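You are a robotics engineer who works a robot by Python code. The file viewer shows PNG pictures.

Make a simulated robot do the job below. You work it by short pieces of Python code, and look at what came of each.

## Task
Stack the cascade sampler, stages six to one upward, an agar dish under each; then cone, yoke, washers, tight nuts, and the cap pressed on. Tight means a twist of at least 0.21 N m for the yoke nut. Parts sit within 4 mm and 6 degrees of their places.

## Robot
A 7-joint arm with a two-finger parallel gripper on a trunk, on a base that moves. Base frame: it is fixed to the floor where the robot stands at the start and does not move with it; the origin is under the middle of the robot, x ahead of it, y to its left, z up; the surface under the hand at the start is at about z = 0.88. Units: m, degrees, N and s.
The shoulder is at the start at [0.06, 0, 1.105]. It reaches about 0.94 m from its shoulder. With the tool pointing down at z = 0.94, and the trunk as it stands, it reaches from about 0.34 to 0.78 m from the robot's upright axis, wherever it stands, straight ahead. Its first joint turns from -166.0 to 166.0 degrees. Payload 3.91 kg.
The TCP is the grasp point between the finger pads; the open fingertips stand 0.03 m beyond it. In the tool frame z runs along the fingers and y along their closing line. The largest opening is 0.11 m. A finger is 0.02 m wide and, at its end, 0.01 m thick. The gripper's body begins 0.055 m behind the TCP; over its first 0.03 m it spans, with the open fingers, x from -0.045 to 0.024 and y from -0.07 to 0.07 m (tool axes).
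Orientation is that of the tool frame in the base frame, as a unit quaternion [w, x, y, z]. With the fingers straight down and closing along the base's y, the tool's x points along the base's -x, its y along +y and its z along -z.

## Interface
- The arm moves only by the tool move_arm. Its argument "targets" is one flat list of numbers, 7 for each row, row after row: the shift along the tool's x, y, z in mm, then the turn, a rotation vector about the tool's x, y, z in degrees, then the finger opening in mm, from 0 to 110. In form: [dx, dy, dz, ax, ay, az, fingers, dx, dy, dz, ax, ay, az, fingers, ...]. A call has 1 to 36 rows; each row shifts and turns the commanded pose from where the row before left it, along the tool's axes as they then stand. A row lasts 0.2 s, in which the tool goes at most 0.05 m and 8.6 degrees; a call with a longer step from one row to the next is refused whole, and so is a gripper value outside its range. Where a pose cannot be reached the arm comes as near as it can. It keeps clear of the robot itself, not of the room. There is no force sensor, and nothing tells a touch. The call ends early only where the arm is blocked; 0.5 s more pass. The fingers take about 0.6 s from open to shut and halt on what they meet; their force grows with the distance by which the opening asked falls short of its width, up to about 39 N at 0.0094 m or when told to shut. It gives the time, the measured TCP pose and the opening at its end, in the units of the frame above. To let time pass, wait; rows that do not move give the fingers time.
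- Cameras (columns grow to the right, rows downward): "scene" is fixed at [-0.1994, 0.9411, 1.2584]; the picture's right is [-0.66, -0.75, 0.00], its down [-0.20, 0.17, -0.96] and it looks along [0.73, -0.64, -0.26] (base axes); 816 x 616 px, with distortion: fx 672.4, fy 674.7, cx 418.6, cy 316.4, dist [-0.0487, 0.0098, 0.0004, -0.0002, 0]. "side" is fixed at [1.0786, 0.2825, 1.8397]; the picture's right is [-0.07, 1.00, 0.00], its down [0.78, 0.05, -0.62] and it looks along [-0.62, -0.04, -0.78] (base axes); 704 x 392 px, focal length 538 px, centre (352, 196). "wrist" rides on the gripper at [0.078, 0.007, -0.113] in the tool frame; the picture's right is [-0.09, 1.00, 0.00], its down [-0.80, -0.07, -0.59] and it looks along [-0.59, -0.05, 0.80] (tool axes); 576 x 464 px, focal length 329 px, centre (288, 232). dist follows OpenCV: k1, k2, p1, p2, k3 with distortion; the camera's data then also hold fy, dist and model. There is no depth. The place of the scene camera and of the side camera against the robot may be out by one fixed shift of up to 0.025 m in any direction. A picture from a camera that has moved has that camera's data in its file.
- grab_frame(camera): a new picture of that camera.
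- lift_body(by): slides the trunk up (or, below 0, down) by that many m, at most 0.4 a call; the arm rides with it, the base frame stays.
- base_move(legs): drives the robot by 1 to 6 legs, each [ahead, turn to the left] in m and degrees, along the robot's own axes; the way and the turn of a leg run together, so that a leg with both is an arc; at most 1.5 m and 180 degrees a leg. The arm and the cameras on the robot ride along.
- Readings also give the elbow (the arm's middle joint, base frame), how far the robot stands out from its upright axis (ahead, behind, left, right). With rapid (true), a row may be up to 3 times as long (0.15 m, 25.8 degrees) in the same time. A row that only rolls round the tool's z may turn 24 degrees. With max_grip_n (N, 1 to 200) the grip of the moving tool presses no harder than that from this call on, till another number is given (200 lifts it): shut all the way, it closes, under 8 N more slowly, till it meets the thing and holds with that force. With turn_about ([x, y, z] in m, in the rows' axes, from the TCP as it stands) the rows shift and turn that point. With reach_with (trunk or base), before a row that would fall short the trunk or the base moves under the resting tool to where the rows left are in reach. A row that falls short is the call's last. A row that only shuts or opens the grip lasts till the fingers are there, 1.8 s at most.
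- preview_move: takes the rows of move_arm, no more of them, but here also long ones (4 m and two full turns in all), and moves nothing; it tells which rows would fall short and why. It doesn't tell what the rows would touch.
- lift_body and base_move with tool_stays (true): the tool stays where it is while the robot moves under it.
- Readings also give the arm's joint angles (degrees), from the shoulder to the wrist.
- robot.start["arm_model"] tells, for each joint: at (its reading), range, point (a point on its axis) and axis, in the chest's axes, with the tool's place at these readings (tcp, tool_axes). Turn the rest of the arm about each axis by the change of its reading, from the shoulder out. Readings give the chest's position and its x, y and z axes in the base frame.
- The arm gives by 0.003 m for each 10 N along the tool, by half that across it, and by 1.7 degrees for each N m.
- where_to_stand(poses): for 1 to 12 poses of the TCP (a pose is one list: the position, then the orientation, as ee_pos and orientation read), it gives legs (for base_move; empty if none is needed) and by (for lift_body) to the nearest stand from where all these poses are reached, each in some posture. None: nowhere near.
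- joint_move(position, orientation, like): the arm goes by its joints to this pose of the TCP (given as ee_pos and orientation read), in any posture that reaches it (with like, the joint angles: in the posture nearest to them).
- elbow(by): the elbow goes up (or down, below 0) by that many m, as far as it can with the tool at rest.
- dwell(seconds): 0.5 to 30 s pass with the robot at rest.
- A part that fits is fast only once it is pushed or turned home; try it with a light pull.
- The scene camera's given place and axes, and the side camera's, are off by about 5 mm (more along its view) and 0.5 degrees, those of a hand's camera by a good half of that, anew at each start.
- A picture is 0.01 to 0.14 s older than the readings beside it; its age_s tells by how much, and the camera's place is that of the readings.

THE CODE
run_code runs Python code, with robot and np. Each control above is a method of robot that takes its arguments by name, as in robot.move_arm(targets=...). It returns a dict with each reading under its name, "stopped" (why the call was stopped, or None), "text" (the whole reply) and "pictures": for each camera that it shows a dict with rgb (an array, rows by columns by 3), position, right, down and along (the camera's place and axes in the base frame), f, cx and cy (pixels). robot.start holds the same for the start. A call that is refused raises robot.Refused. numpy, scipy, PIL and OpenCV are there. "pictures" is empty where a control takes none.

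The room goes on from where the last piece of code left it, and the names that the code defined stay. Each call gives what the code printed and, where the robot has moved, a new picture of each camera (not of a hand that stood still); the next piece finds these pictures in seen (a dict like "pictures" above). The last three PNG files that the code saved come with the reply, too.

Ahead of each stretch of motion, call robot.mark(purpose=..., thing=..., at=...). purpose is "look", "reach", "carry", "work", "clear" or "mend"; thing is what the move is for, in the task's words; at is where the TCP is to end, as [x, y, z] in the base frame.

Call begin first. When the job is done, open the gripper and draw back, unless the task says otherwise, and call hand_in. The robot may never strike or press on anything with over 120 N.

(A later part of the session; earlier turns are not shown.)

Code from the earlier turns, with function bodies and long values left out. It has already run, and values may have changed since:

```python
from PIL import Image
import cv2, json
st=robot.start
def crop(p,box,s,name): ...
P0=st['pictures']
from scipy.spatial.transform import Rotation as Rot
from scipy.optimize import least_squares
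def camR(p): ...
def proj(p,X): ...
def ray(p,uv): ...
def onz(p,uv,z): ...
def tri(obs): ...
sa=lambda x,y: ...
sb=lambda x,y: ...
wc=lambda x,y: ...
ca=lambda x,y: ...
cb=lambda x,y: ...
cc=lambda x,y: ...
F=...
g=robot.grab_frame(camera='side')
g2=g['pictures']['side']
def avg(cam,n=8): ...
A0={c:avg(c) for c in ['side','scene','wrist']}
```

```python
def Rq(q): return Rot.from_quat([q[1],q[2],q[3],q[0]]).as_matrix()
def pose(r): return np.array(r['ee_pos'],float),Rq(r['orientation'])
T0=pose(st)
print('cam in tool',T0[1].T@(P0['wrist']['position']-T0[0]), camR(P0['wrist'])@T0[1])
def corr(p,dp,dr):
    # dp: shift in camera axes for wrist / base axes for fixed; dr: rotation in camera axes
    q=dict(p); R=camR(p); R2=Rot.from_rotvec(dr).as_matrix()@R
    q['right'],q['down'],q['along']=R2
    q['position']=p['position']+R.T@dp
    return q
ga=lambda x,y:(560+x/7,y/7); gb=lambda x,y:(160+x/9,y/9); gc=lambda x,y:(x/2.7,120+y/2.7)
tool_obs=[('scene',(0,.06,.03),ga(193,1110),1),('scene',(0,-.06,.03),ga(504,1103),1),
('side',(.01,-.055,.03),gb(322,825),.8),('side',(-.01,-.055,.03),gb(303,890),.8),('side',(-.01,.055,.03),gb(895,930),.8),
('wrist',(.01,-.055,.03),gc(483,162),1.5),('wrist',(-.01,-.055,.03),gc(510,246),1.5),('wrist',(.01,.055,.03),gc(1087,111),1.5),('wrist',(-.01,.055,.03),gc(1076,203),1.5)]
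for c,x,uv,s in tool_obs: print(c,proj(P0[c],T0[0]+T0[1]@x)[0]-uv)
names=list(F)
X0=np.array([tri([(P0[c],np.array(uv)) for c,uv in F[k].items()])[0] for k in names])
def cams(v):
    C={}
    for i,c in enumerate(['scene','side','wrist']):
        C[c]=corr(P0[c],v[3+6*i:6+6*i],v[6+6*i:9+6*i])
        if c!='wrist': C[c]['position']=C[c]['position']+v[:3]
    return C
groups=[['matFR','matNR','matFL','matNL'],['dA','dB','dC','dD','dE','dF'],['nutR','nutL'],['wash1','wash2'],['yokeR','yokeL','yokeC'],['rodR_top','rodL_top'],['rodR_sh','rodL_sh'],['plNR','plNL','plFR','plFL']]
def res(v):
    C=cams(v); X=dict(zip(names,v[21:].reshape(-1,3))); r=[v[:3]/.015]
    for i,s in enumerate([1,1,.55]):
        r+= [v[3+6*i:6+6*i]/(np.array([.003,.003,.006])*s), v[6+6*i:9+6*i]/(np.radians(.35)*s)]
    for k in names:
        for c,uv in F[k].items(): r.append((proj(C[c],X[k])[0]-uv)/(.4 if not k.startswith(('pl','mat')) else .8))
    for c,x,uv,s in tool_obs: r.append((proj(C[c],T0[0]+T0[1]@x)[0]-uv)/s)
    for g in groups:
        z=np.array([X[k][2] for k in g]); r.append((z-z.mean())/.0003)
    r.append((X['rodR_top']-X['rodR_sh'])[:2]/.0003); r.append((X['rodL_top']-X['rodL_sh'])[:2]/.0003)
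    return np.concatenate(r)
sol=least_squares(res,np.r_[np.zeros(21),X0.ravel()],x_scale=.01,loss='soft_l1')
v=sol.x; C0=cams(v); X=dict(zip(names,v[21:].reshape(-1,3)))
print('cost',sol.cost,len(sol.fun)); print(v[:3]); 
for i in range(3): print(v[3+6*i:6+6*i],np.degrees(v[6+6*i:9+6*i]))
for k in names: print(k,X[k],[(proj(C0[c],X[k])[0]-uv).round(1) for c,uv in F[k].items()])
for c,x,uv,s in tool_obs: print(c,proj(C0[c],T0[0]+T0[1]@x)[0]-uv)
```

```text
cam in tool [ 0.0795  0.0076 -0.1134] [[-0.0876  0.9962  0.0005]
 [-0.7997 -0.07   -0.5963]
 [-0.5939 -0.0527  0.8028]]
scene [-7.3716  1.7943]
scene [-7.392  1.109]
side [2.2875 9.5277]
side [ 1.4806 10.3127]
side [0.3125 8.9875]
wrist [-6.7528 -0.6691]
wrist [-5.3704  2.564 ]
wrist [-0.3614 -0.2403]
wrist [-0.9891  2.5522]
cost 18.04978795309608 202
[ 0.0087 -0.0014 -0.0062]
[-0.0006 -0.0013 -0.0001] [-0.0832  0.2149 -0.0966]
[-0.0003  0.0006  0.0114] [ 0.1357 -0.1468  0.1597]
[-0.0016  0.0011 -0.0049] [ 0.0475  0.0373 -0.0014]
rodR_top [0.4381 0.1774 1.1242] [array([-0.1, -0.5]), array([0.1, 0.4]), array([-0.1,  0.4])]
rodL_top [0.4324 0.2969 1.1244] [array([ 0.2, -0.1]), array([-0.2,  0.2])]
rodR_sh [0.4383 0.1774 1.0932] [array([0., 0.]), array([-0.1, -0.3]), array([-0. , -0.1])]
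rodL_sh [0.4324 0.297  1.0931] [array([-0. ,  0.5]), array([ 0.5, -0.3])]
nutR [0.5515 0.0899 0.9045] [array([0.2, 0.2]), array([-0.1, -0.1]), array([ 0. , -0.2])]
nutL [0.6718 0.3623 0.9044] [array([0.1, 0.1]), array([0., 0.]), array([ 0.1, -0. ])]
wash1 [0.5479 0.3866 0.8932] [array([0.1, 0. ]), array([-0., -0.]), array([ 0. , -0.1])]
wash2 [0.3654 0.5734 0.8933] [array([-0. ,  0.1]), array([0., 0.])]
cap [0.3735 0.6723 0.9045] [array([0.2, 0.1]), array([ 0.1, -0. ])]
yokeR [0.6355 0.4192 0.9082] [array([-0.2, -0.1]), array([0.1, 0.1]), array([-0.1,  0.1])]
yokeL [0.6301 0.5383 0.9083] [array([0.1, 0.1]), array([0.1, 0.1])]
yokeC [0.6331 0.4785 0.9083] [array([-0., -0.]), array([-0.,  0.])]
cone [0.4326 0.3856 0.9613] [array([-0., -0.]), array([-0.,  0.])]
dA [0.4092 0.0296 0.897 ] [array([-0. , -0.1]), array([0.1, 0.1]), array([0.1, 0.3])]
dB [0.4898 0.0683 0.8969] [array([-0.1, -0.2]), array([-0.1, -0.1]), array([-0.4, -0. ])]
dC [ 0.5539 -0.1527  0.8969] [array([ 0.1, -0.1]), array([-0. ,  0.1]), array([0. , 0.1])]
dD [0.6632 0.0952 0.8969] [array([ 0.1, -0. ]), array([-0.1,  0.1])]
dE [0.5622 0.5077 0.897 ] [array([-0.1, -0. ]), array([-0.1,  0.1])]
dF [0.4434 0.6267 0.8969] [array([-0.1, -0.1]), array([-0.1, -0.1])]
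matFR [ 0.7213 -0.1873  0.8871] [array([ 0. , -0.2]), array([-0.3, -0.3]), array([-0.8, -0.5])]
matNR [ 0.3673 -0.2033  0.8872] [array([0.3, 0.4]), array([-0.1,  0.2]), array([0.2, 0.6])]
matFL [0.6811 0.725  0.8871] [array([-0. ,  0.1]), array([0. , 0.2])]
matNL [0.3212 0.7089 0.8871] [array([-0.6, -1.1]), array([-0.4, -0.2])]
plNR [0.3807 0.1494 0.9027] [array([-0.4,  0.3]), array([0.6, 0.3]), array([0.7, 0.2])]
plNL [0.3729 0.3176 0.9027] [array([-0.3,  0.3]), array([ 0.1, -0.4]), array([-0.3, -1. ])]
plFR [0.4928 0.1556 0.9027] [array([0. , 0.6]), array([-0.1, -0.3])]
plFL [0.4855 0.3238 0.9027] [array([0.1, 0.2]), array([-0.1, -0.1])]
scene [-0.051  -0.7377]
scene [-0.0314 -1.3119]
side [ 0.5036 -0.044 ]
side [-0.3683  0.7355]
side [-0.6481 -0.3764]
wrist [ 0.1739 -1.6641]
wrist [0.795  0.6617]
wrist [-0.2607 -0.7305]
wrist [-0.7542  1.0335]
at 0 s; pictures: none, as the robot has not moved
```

```python
from PIL import ImageDraw
for c in C0: C0[c]['rgb']=A0[c]['rgb']
def circ(c,r,z=None,n=90):
    t=np.linspace(0,2*np.pi,n); z=c[2] if z is None else z
    return np.stack([c[0]+r*np.cos(t),c[1]+r*np.sin(t),np.full(n,z)],1)
def over(p,curves,box,s,name=None,gain=1,ret=False):
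    a=p['rgb']
    if gain!=1: a=(255*(a/255.)**(1/gain)).astype(np.uint8)
    box=tuple(int(b) for b in box)
    im=Image.fromarray(a).crop(box); im=im.resize((int(im.width*s),int(im.height*s)),Image.BICUBIC); d=ImageDraw.Draw(im)
    cols=['red','lime','cyan','magenta','yellow','orange']
    for i,cv in enumerate(curves):
        uv=(proj(p,cv)-box[:2])*s
        if len(uv)==1: d.ellipse([uv[0,0]-2,uv[0,1]-2,uv[0,0]+2,uv[0,1]+2],fill=cols[i%6])
        else:
            for u in uv: d.ellipse([u[0]-1,u[1]-1,u[0]+1,u[1]+1],fill=cols[i%6])
    if name: im.save(name)
    if ret: return im
def around(p,X,half,curves,size=500,gain=1):
    u=proj(p,X)[0]; dist=(np.array(X)-p['position'])@p['along']; h=max(8,half*p['f']/dist)
    box=(int(u[0]-h),int(u[1]-h),int(u[0]-h)+int(2*h),int(u[1]-h)+int(2*h))
    return over(p,curves,box,size/int(2*h),gain=gain,ret=True)
def sheet(ims,name,cols=3):
    w=max(i.width for i in ims);h=max(i.height for i in ims);rows=(len(ims)+cols-1)//cols
    S=Image.new('RGB',(w*cols,h*rows))
    for k,i in enumerate(ims): S.paste(i,((k%cols)*w,(k//cols)*h))
    S.save(name)
# number at the centre of each stage's plate
G={'s1':dict(side=sb(218,775),wrist=wc(1233,638),scene=cb(267,745)),
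's2':dict(side=sb(749,516),scene=ca(1250,481)),
's5':dict(side=sa(536,725),wrist=wc(436,708),scene=cc(750,182)),
's6':dict(side=sb(1162,871),scene=ca(328,442)),
's4':dict(side=sa(572,369),wrist=wc(308,331),scene=cc(1291,288)),
's3':dict(side=sa(1155,751),scene=cc(180,348))}
for k,o in G.items():
    X[k],r=tri([(C0[c],np.array(uv)) for c,uv in o.items()]); print(k,X[k],r)
def width(p,u1,u2,Xc):
    d1=ray(p,u1);d2=ray(p,u2); return np.linalg.norm(Xc-p['position'])*2*np.sin(np.arccos(d1@d2)/2)
S=C0['scene']
print('stage',width(S,ca(1051,540),ca(1460,525),X['s2']),'rim',width(S,ca(1072,480),ca(1432,450),X['s2']))
print('dish',width(S,ca(690,775),ca(993,745),X['dF']),'agar',width(S,ca(699,755),ca(982,722),X['dF']))
print('cap',width(S,ca(707,965),ca(880,950),X['cap']),'washer',width(S,ca(1250,832),ca(1375,822),X['wash2']),'nut',width(S,ca(1260,122),ca(1363,116),X['nutL']))
print('cone',width(S,cb(274,1000),cb(591,1000),X['cone']-[0,0,.06]),'neck',width(S,cb(391,850),cb(471,850),X['cone']),width(S,cb(395,790),cb(469,790),X['cone']))
print('rod',width(S,cb(649,300),cb(700,300),X['rodL_sh']),'stud',width(S,cb(669,150),cb(696,150),X['rodL_top']))
zm=.887
ims=[]
for k in ['s2','s6','s1']:
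    c=X[k]
    for cam in ['scene','side']:
        ims.append(around(C0[cam],c,.06,[circ(c,.044,zm),circ(c,.044,zm+.022),circ(c,.038,zm+.031)]))
sheet(ims,'a.png',2)
```

```text
s1 [0.596  0.31   0.9105] [array([0.2, 0.1]), array([-0.4, -0.4]), array([-0.1, -0.4])]
s2 [0.4643 0.5198 0.9111] [array([0.1, 0. ]), array([ 0.1, -0. ])]
s5 [ 0.6011 -0.0457  0.9111] [array([0. , 0.3]), array([ 0.2, -0.1]), array([ 0.3, -0.2])]
s6 [0.6103 0.6576 0.9111] [array([-0.2, -0.1]), array([-0.3, -0. ])]
s4 [ 0.4337 -0.0709  0.9109] [array([0.7, 0.1]), array([-1. ,  0.3]), array([ 0.1, -0.1])]
s3 [0.5952 0.1914 0.911 ] [array([0.3, 0.4]), array([ 0.5, -0.2])]
stage 0.08374257512950917 rim 0.0740345066733573
dish 0.0556360530973315 agar 0.0520773444500078
cap 0.028257177602600655 washer 0.022625421134505965 nut 0.027593907023941006
cone 0.08450830322262848 neck 0.02093403394756732 0.019390700216950312
rod 0.013684133258826019 stud 0.007177553003916539
at 0 s; pictures: a.png
```

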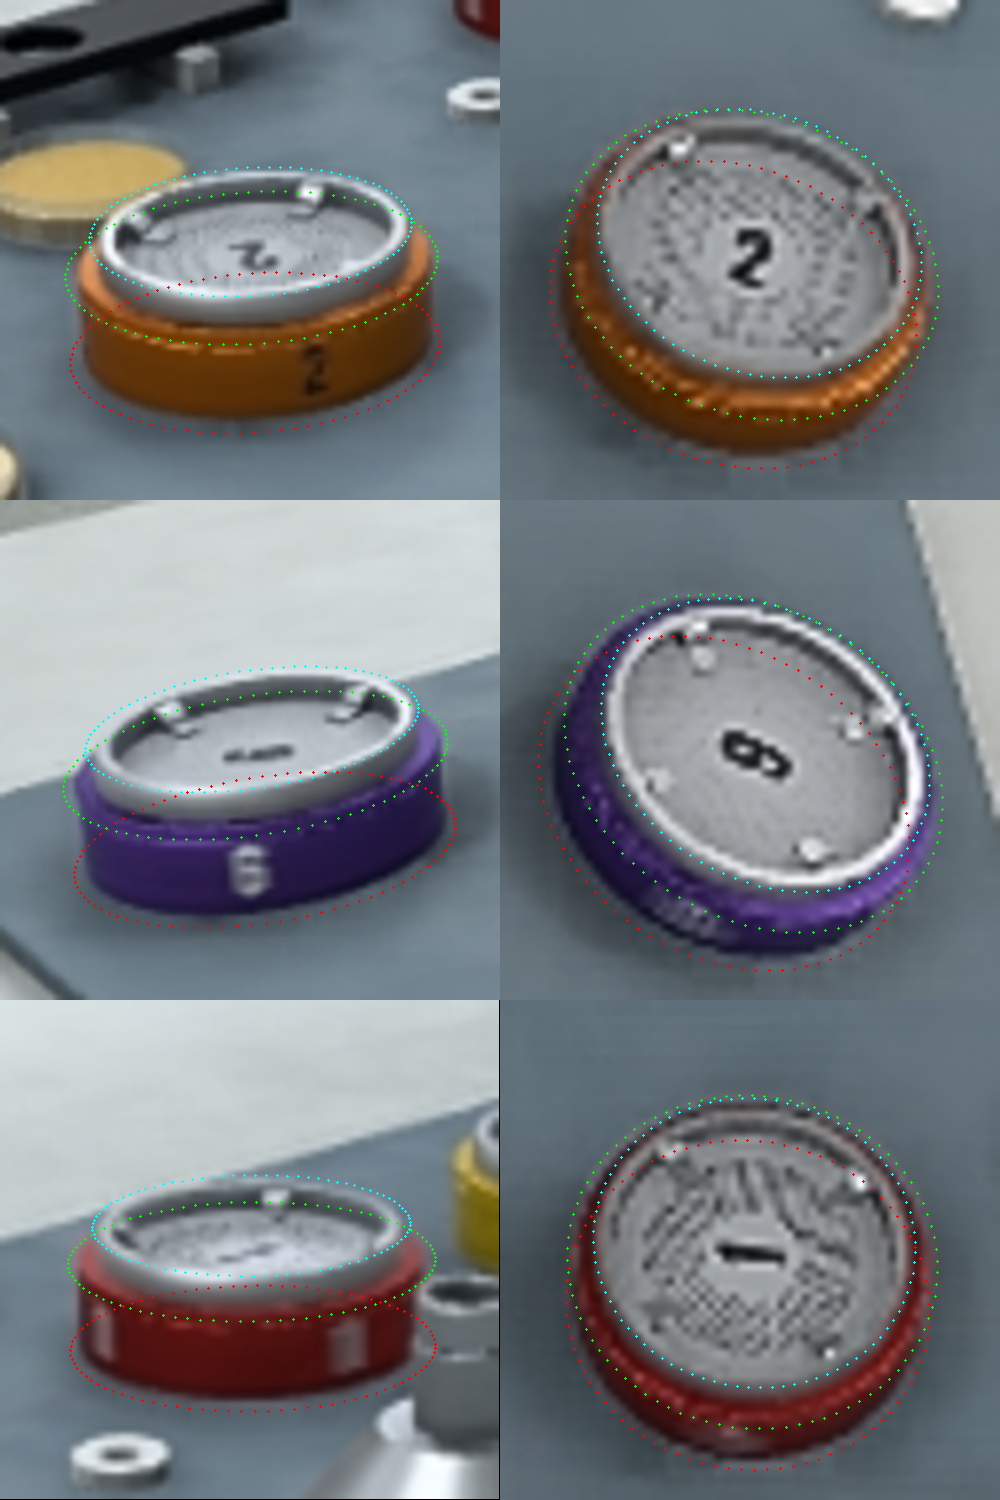

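```python
def Ryaw(psi):
    return Rot.from_euler('z',psi,degrees=True).as_matrix()@np.diag([-1.,1,-1])
def quat(R):
    q=Rot.from_matrix(R).as_quat(); return [q[3],q[0],q[1],q[2]]
ps=[]
for k,z in [('s6',.92),('s6',1.0),('dC',.925),('dD',.925),('nutL',.92),('cap',.92),('dA',.925),('yokeC',.93)]:
    ps.append([X[k][0],X[k][1],z]+quat(Ryaw(48)))
ps.append([.435,.237,.955]+quat(Ryaw(48))); ps.append([.435,.237,1.2]+quat(Ryaw(48)))
r=robot.where_to_stand(poses=[[float(a) for a in p] for p in ps]); print(r)
Sd=C0['side']
for n,uv,z in [('fridge',(420,128),0),('fridgeL',(357,128),0),('base fl',(357,180),.15),('base fr',(247,174),.15),('base fl',(357,180),.25),('base fr',(247,174),.25),('tableNR',(92,188),.884),('tableNL',(608,199),.884),('pillar',(97,345),.884),('cab',(170,45),0),('hood',(500,125),0)]:
    print(n,z,onz(Sd,uv,z))
crop(A0['side'],(150,0,420,220),5,'a.png')
crop(A0['scene'],(480,180,816,616),3,'b.png')
```

```text
{'stopped': None, 'text': 'legs: [[0.0, -90.0], [-0.3, 0.0], [0.0, 90.0]]\nby: 0.0', 'legs': [[0.0, -90.0], [-0.3, 0.0], [0.0, 90.0]], 'by': 0.0, 'pictures': {}}
fridge 0 [-0.7896  0.4823  0.    ]
fridgeL 0 [-0.7673  0.1814  0.    ]
base fl 0.15 [-0.3182  0.2087  0.15  ]
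base fr 0.15 [-0.3172 -0.2415  0.15  ]
base fl 0.25 [-0.2346  0.2129  0.25  ]
base fr 0.25 [-0.2337 -0.2103  0.25  ]
tableNR 0.884 [ 0.362  -0.3513  0.884 ]
tableNL 0.884 [0.3092 0.7987 0.884 ]
pillar 0.884 [ 0.7206 -0.207   0.884 ]
cab 0 [-1.3372 -0.89    0.    ]
hood 0 [-0.8385  0.8671  0.    ]
at 0 s; pictures: scene, wrist, side, a.png, b.png
```

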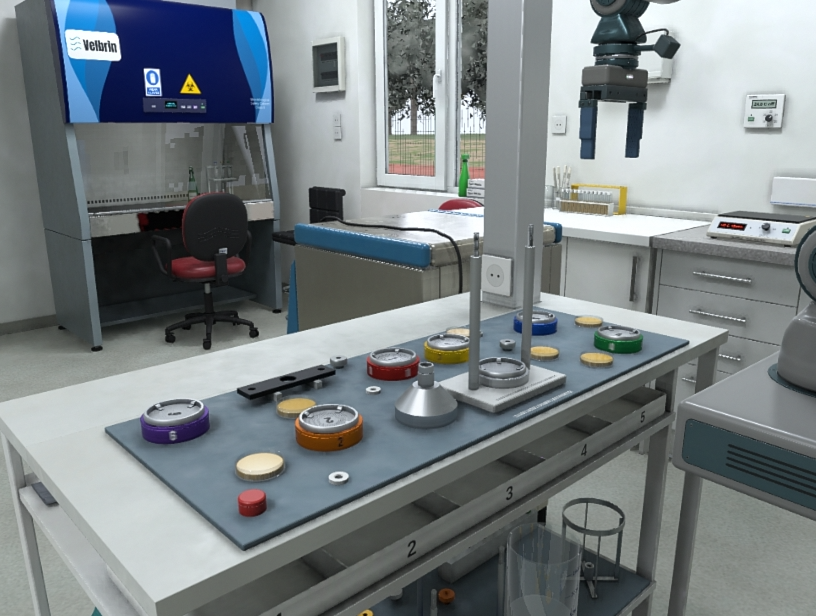

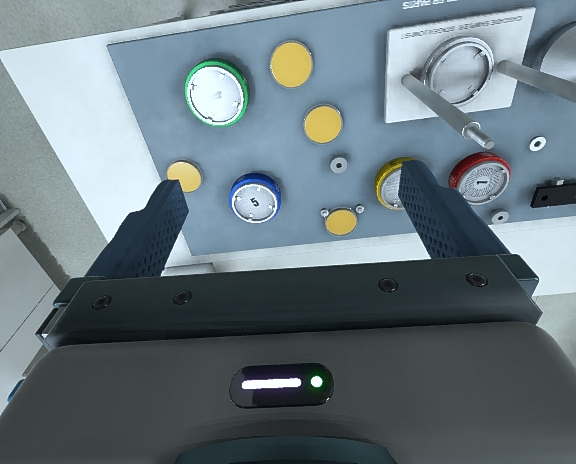

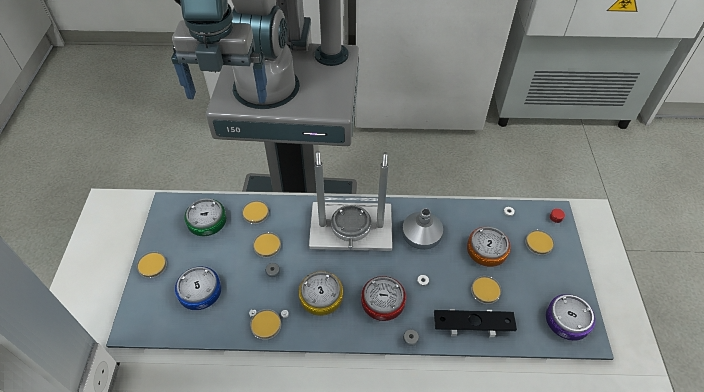

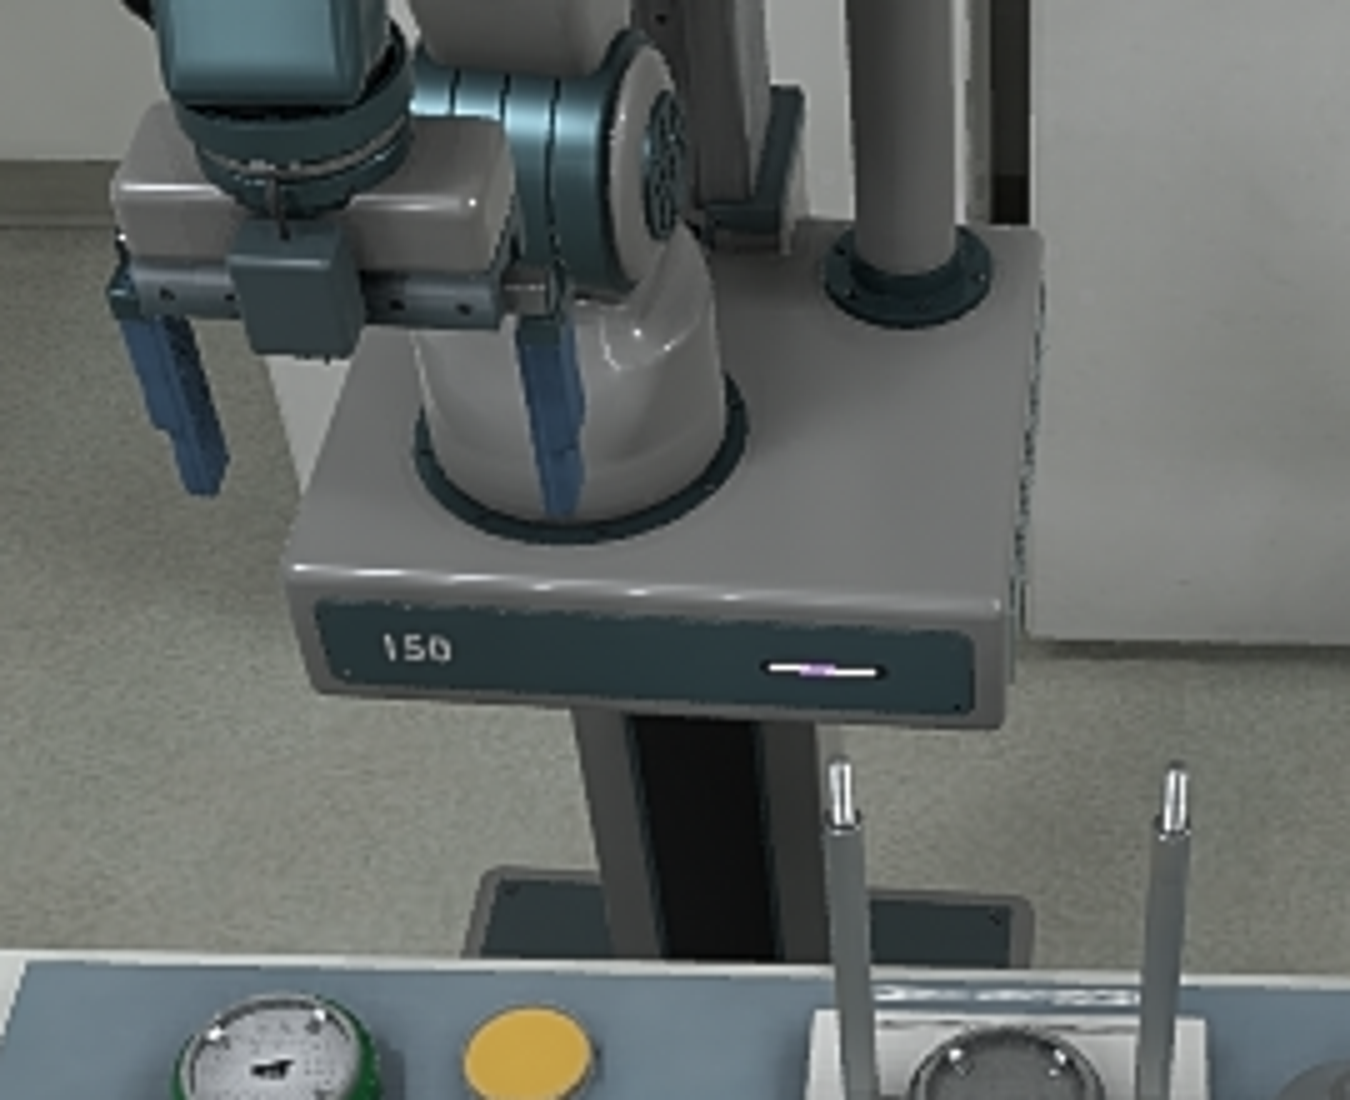

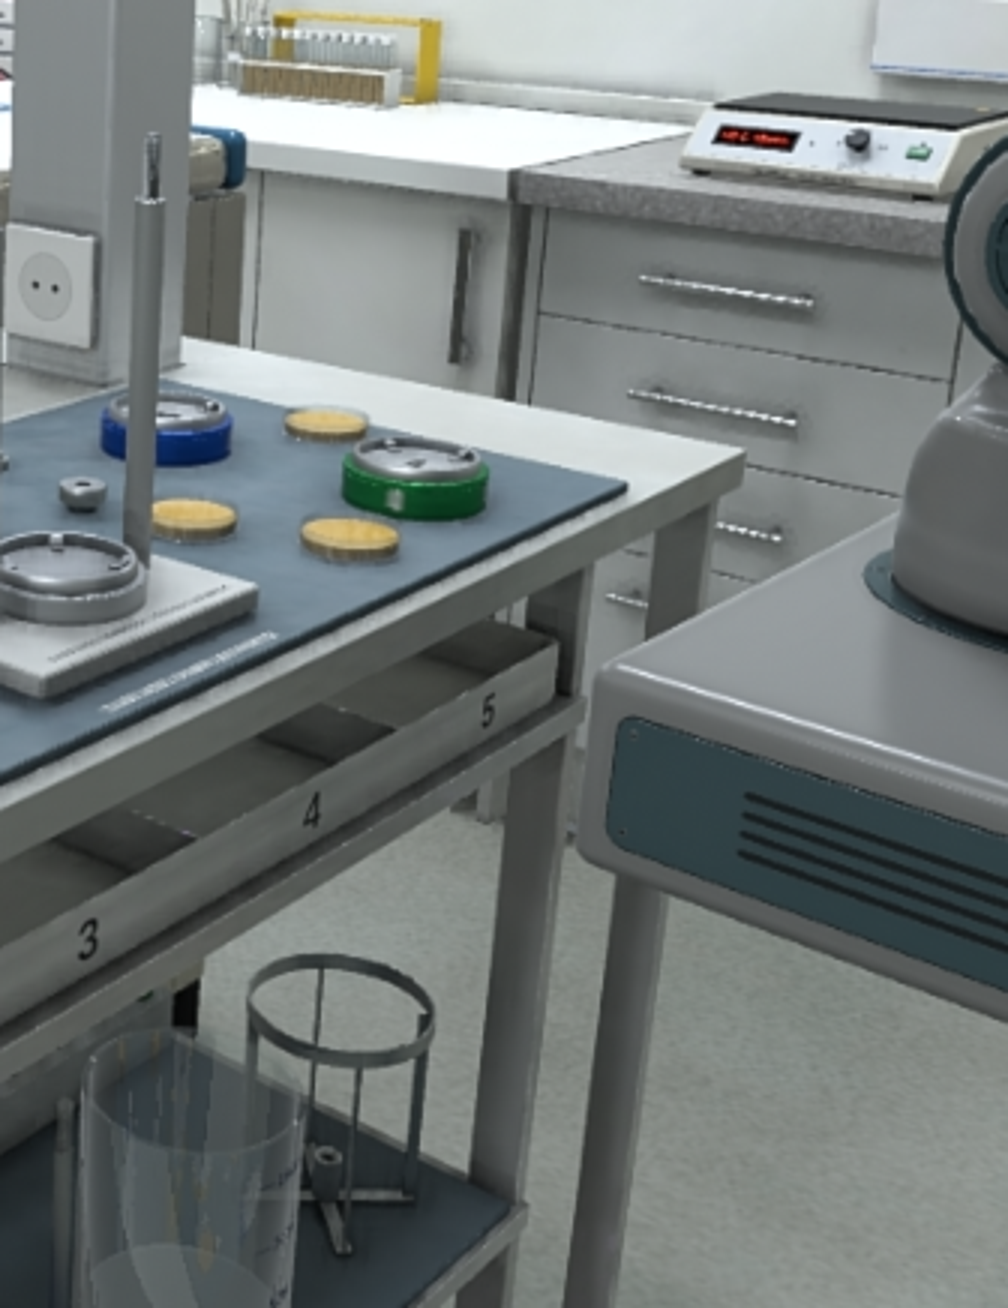

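```python
def simlegs(legs,x=0,y=0,h=0):
    out=[]
    for d,t in legs:
        for i in range(100):
            h2=h+np.radians(t)/200; x+=d/100*np.cos(h2); y+=d/100*np.sin(h2); h+=np.radians(t)/100; out.append((x,y,h))
    return np.array(out)
def clear(o):
    m=[]
    for x,y,h in o:
        for a,b in [(.25,.22),(.25,-.22),(-.25,.22),(-.25,-.22),(.05,.258),(.05,-.258)]:
            px=x+a*np.cos(h)-b*np.sin(h); py=y+a*np.sin(h)+b*np.cos(h); m.append((0.346-0.046*py-px,px))
    m=np.array(m); return m[:,0].min(),m[:,1].min()
def f(v):
    o=simlegs([[-.11,-80],[v[0],0],[v[1],82.8]]); return o[-1,:2]-[-.012,.26]
s=least_squares(f,[-.25,.14]); legs=[[-.11,-80],[round(s.x[0],3),0],[round(s.x[1],3),82.8]]
o=simlegs(legs); print(legs,o[-1],clear(o))
b=np.array([-.012,.26])
for k in ['s6','s5','s4','dC','dD','nutL','cap','wash2','dA']: print(k,np.linalg.norm(X[k][:2]-b))
# dish and peg details
ims=[]
for k in ['dF','dE','dA']:
    c=X[k]; ims.append(around(C0['scene'],c,.04,[circ(c,.0275,zm),circ(c,.0275,zm+.014)]))
c=X['dD']
for cam in ['scene','side','wrist']: ims.append(around(C0[cam],c,.055,[circ(c,.0275,zm+.014)]))
sheet(ims,'a.png',3)
for o in [dict(side=sa(813,862),wrist=wc(680,743)),dict(side=sa(974,868),wrist=wc(805,730))]:
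    print(tri([(C0[c],np.array(uv)) for c,uv in o.items()]))
```

```text
[[-0.11, -80], [np.float64(-0.292), 0], [np.float64(0.163), 82.8]] [-0.0117  0.2596  0.0489] (np.float64(0.05495058434240896), np.float64(-0.4334351243334722))
s6 0.7384234520420179
s5 0.6851018710131821
s4 0.5550881623347572
dC 0.7003986513353573
dD 0.6950362995007467
nutL 0.6913804100574718
cap 0.5643968969607096
wash2 0.49052517638430815
dA 0.4800656609606166
(array([0.6413, 0.0664, 0.8948]), [array([ 0.2, -0. ]), array([-0.2,  0.1])])
(array([0.6393, 0.1269, 0.8945]), [array([ 0.2, -0. ]), array([-0.2,  0.1])])
at 0 s; pictures: a.png
```

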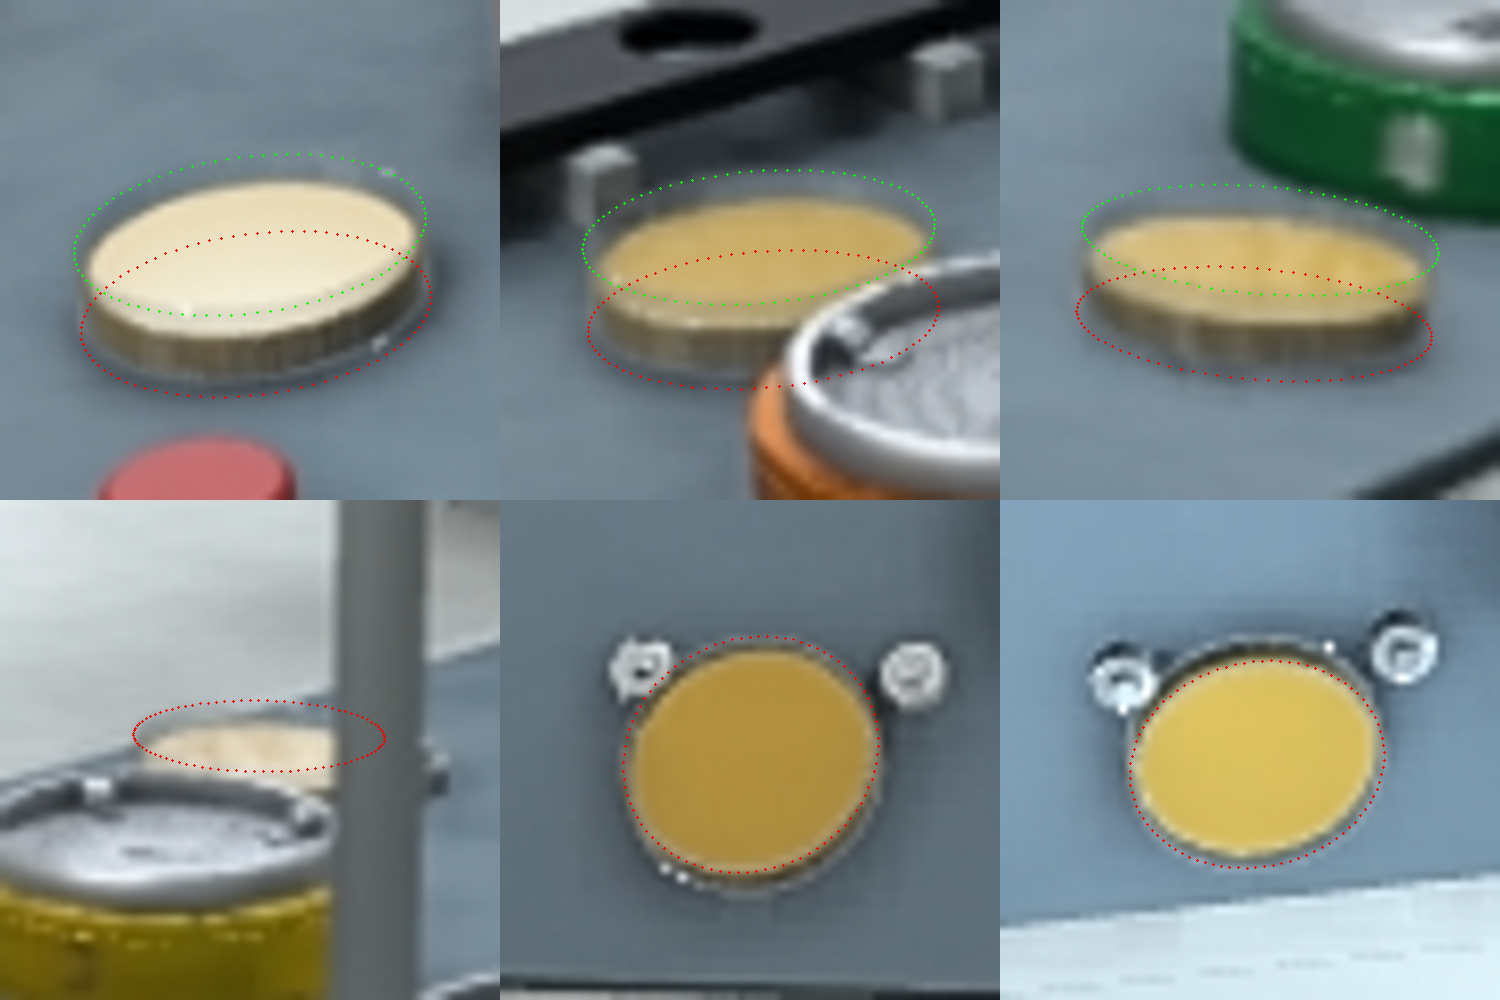

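```python
robot.mark(purpose="reach",thing="agar dish",at=[0.40,0.306,1.2485])
r=robot.base_move(legs=[[float(a) for a in l] for l in legs])
print(r['text'])
```

```text
time: 9.1
ee_pos: [0.3959, 0.3038, 1.2484]
orientation: [0.0, -0.024, 1.0, 0.0]
width: 0.1101
joint angles: [4.9, -5.5, 8.6, 107.2, 0.8, 78.3, 3.5]
elbow: [0.0467, 0.2635, 1.4885]
trunk travel left (down, up): [-0.55, 0.06]
robot x, y, heading: [-0.0128, 0.2592, 2.6]
stands out: [0.456, 0.259, 0.258, 0.258]
chest position: [-0.0127, 0.2573, 1.104]
chest axes: [[0.9989, 0.0472, 0.0001], [-0.0472, 0.9989, 0.0], [-0.0001, 0.0, 1.0]]
at 9 s; pictures: scene, wrist, side
```

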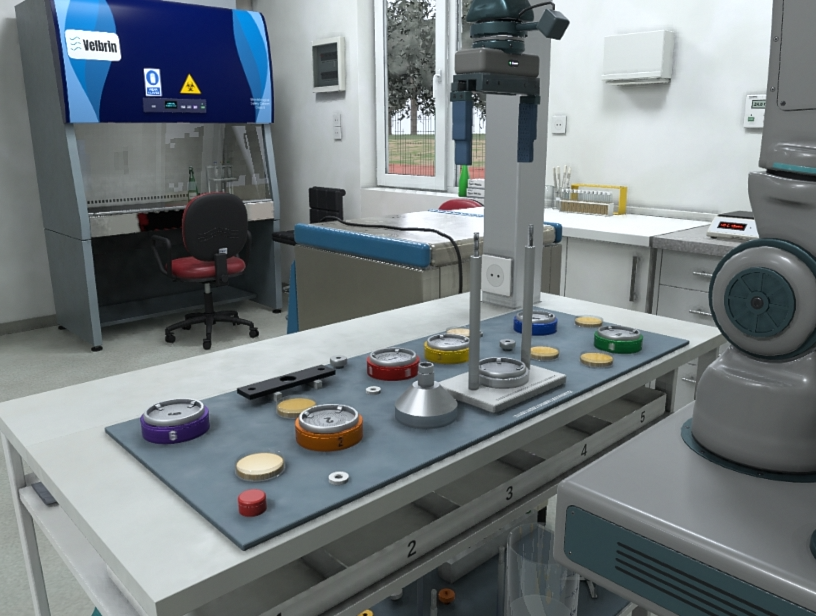

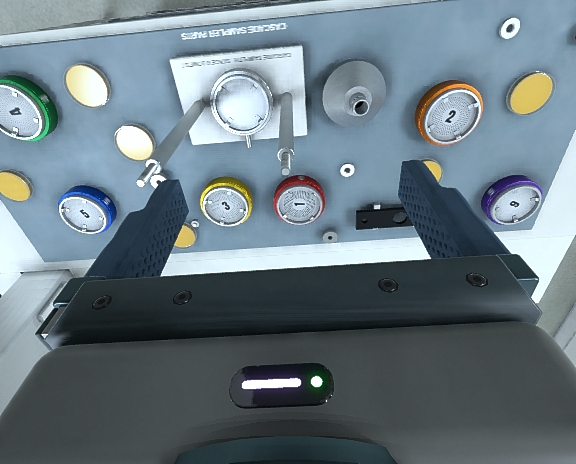

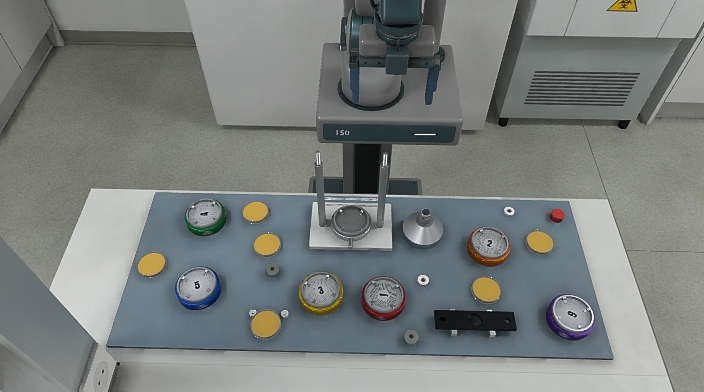

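```python
T1=pose(r); A1={c:avg(c) for c in ['side','scene','wrist']}
print('cam in tool',T1[1].T@(A1['wrist']['position']-T1[0]), camR(A1['wrist'])@T1[1]); print(A1['wrist']['position'],seen['wrist']['position'])
vw=v[15:21].copy()
W1=corr(A1['wrist'],vw[:3],vw[3:])
ks=['rodR_top','rodL_top','rodR_sh','rodL_sh','nutL','wash1','wash2','cone','dA','dB','dF','s1','s2','s3','s5','s6','yokeR','plNR','plNL','plFL']
ims=[around(W1,X[k],.03,[X[k]],size=300) for k in ks]
sheet(ims,'a.png',5)
crop(A1['wrist'],(160,15,330,190),8,'b.png')
crop(A1['scene'],(430,0,600,175),7,'c.png')
```

```text
cam in tool [ 0.0775  0.0058 -0.1133] [[-0.0887  0.9961  0.0006]
 [-0.8004 -0.0709 -0.5952]
 [-0.5928 -0.0532  0.8036]]
[0.3182 0.3059 1.3617] [0.3182 0.3059 1.3617]
at 9 s; pictures: a.png, b.png, c.png
```

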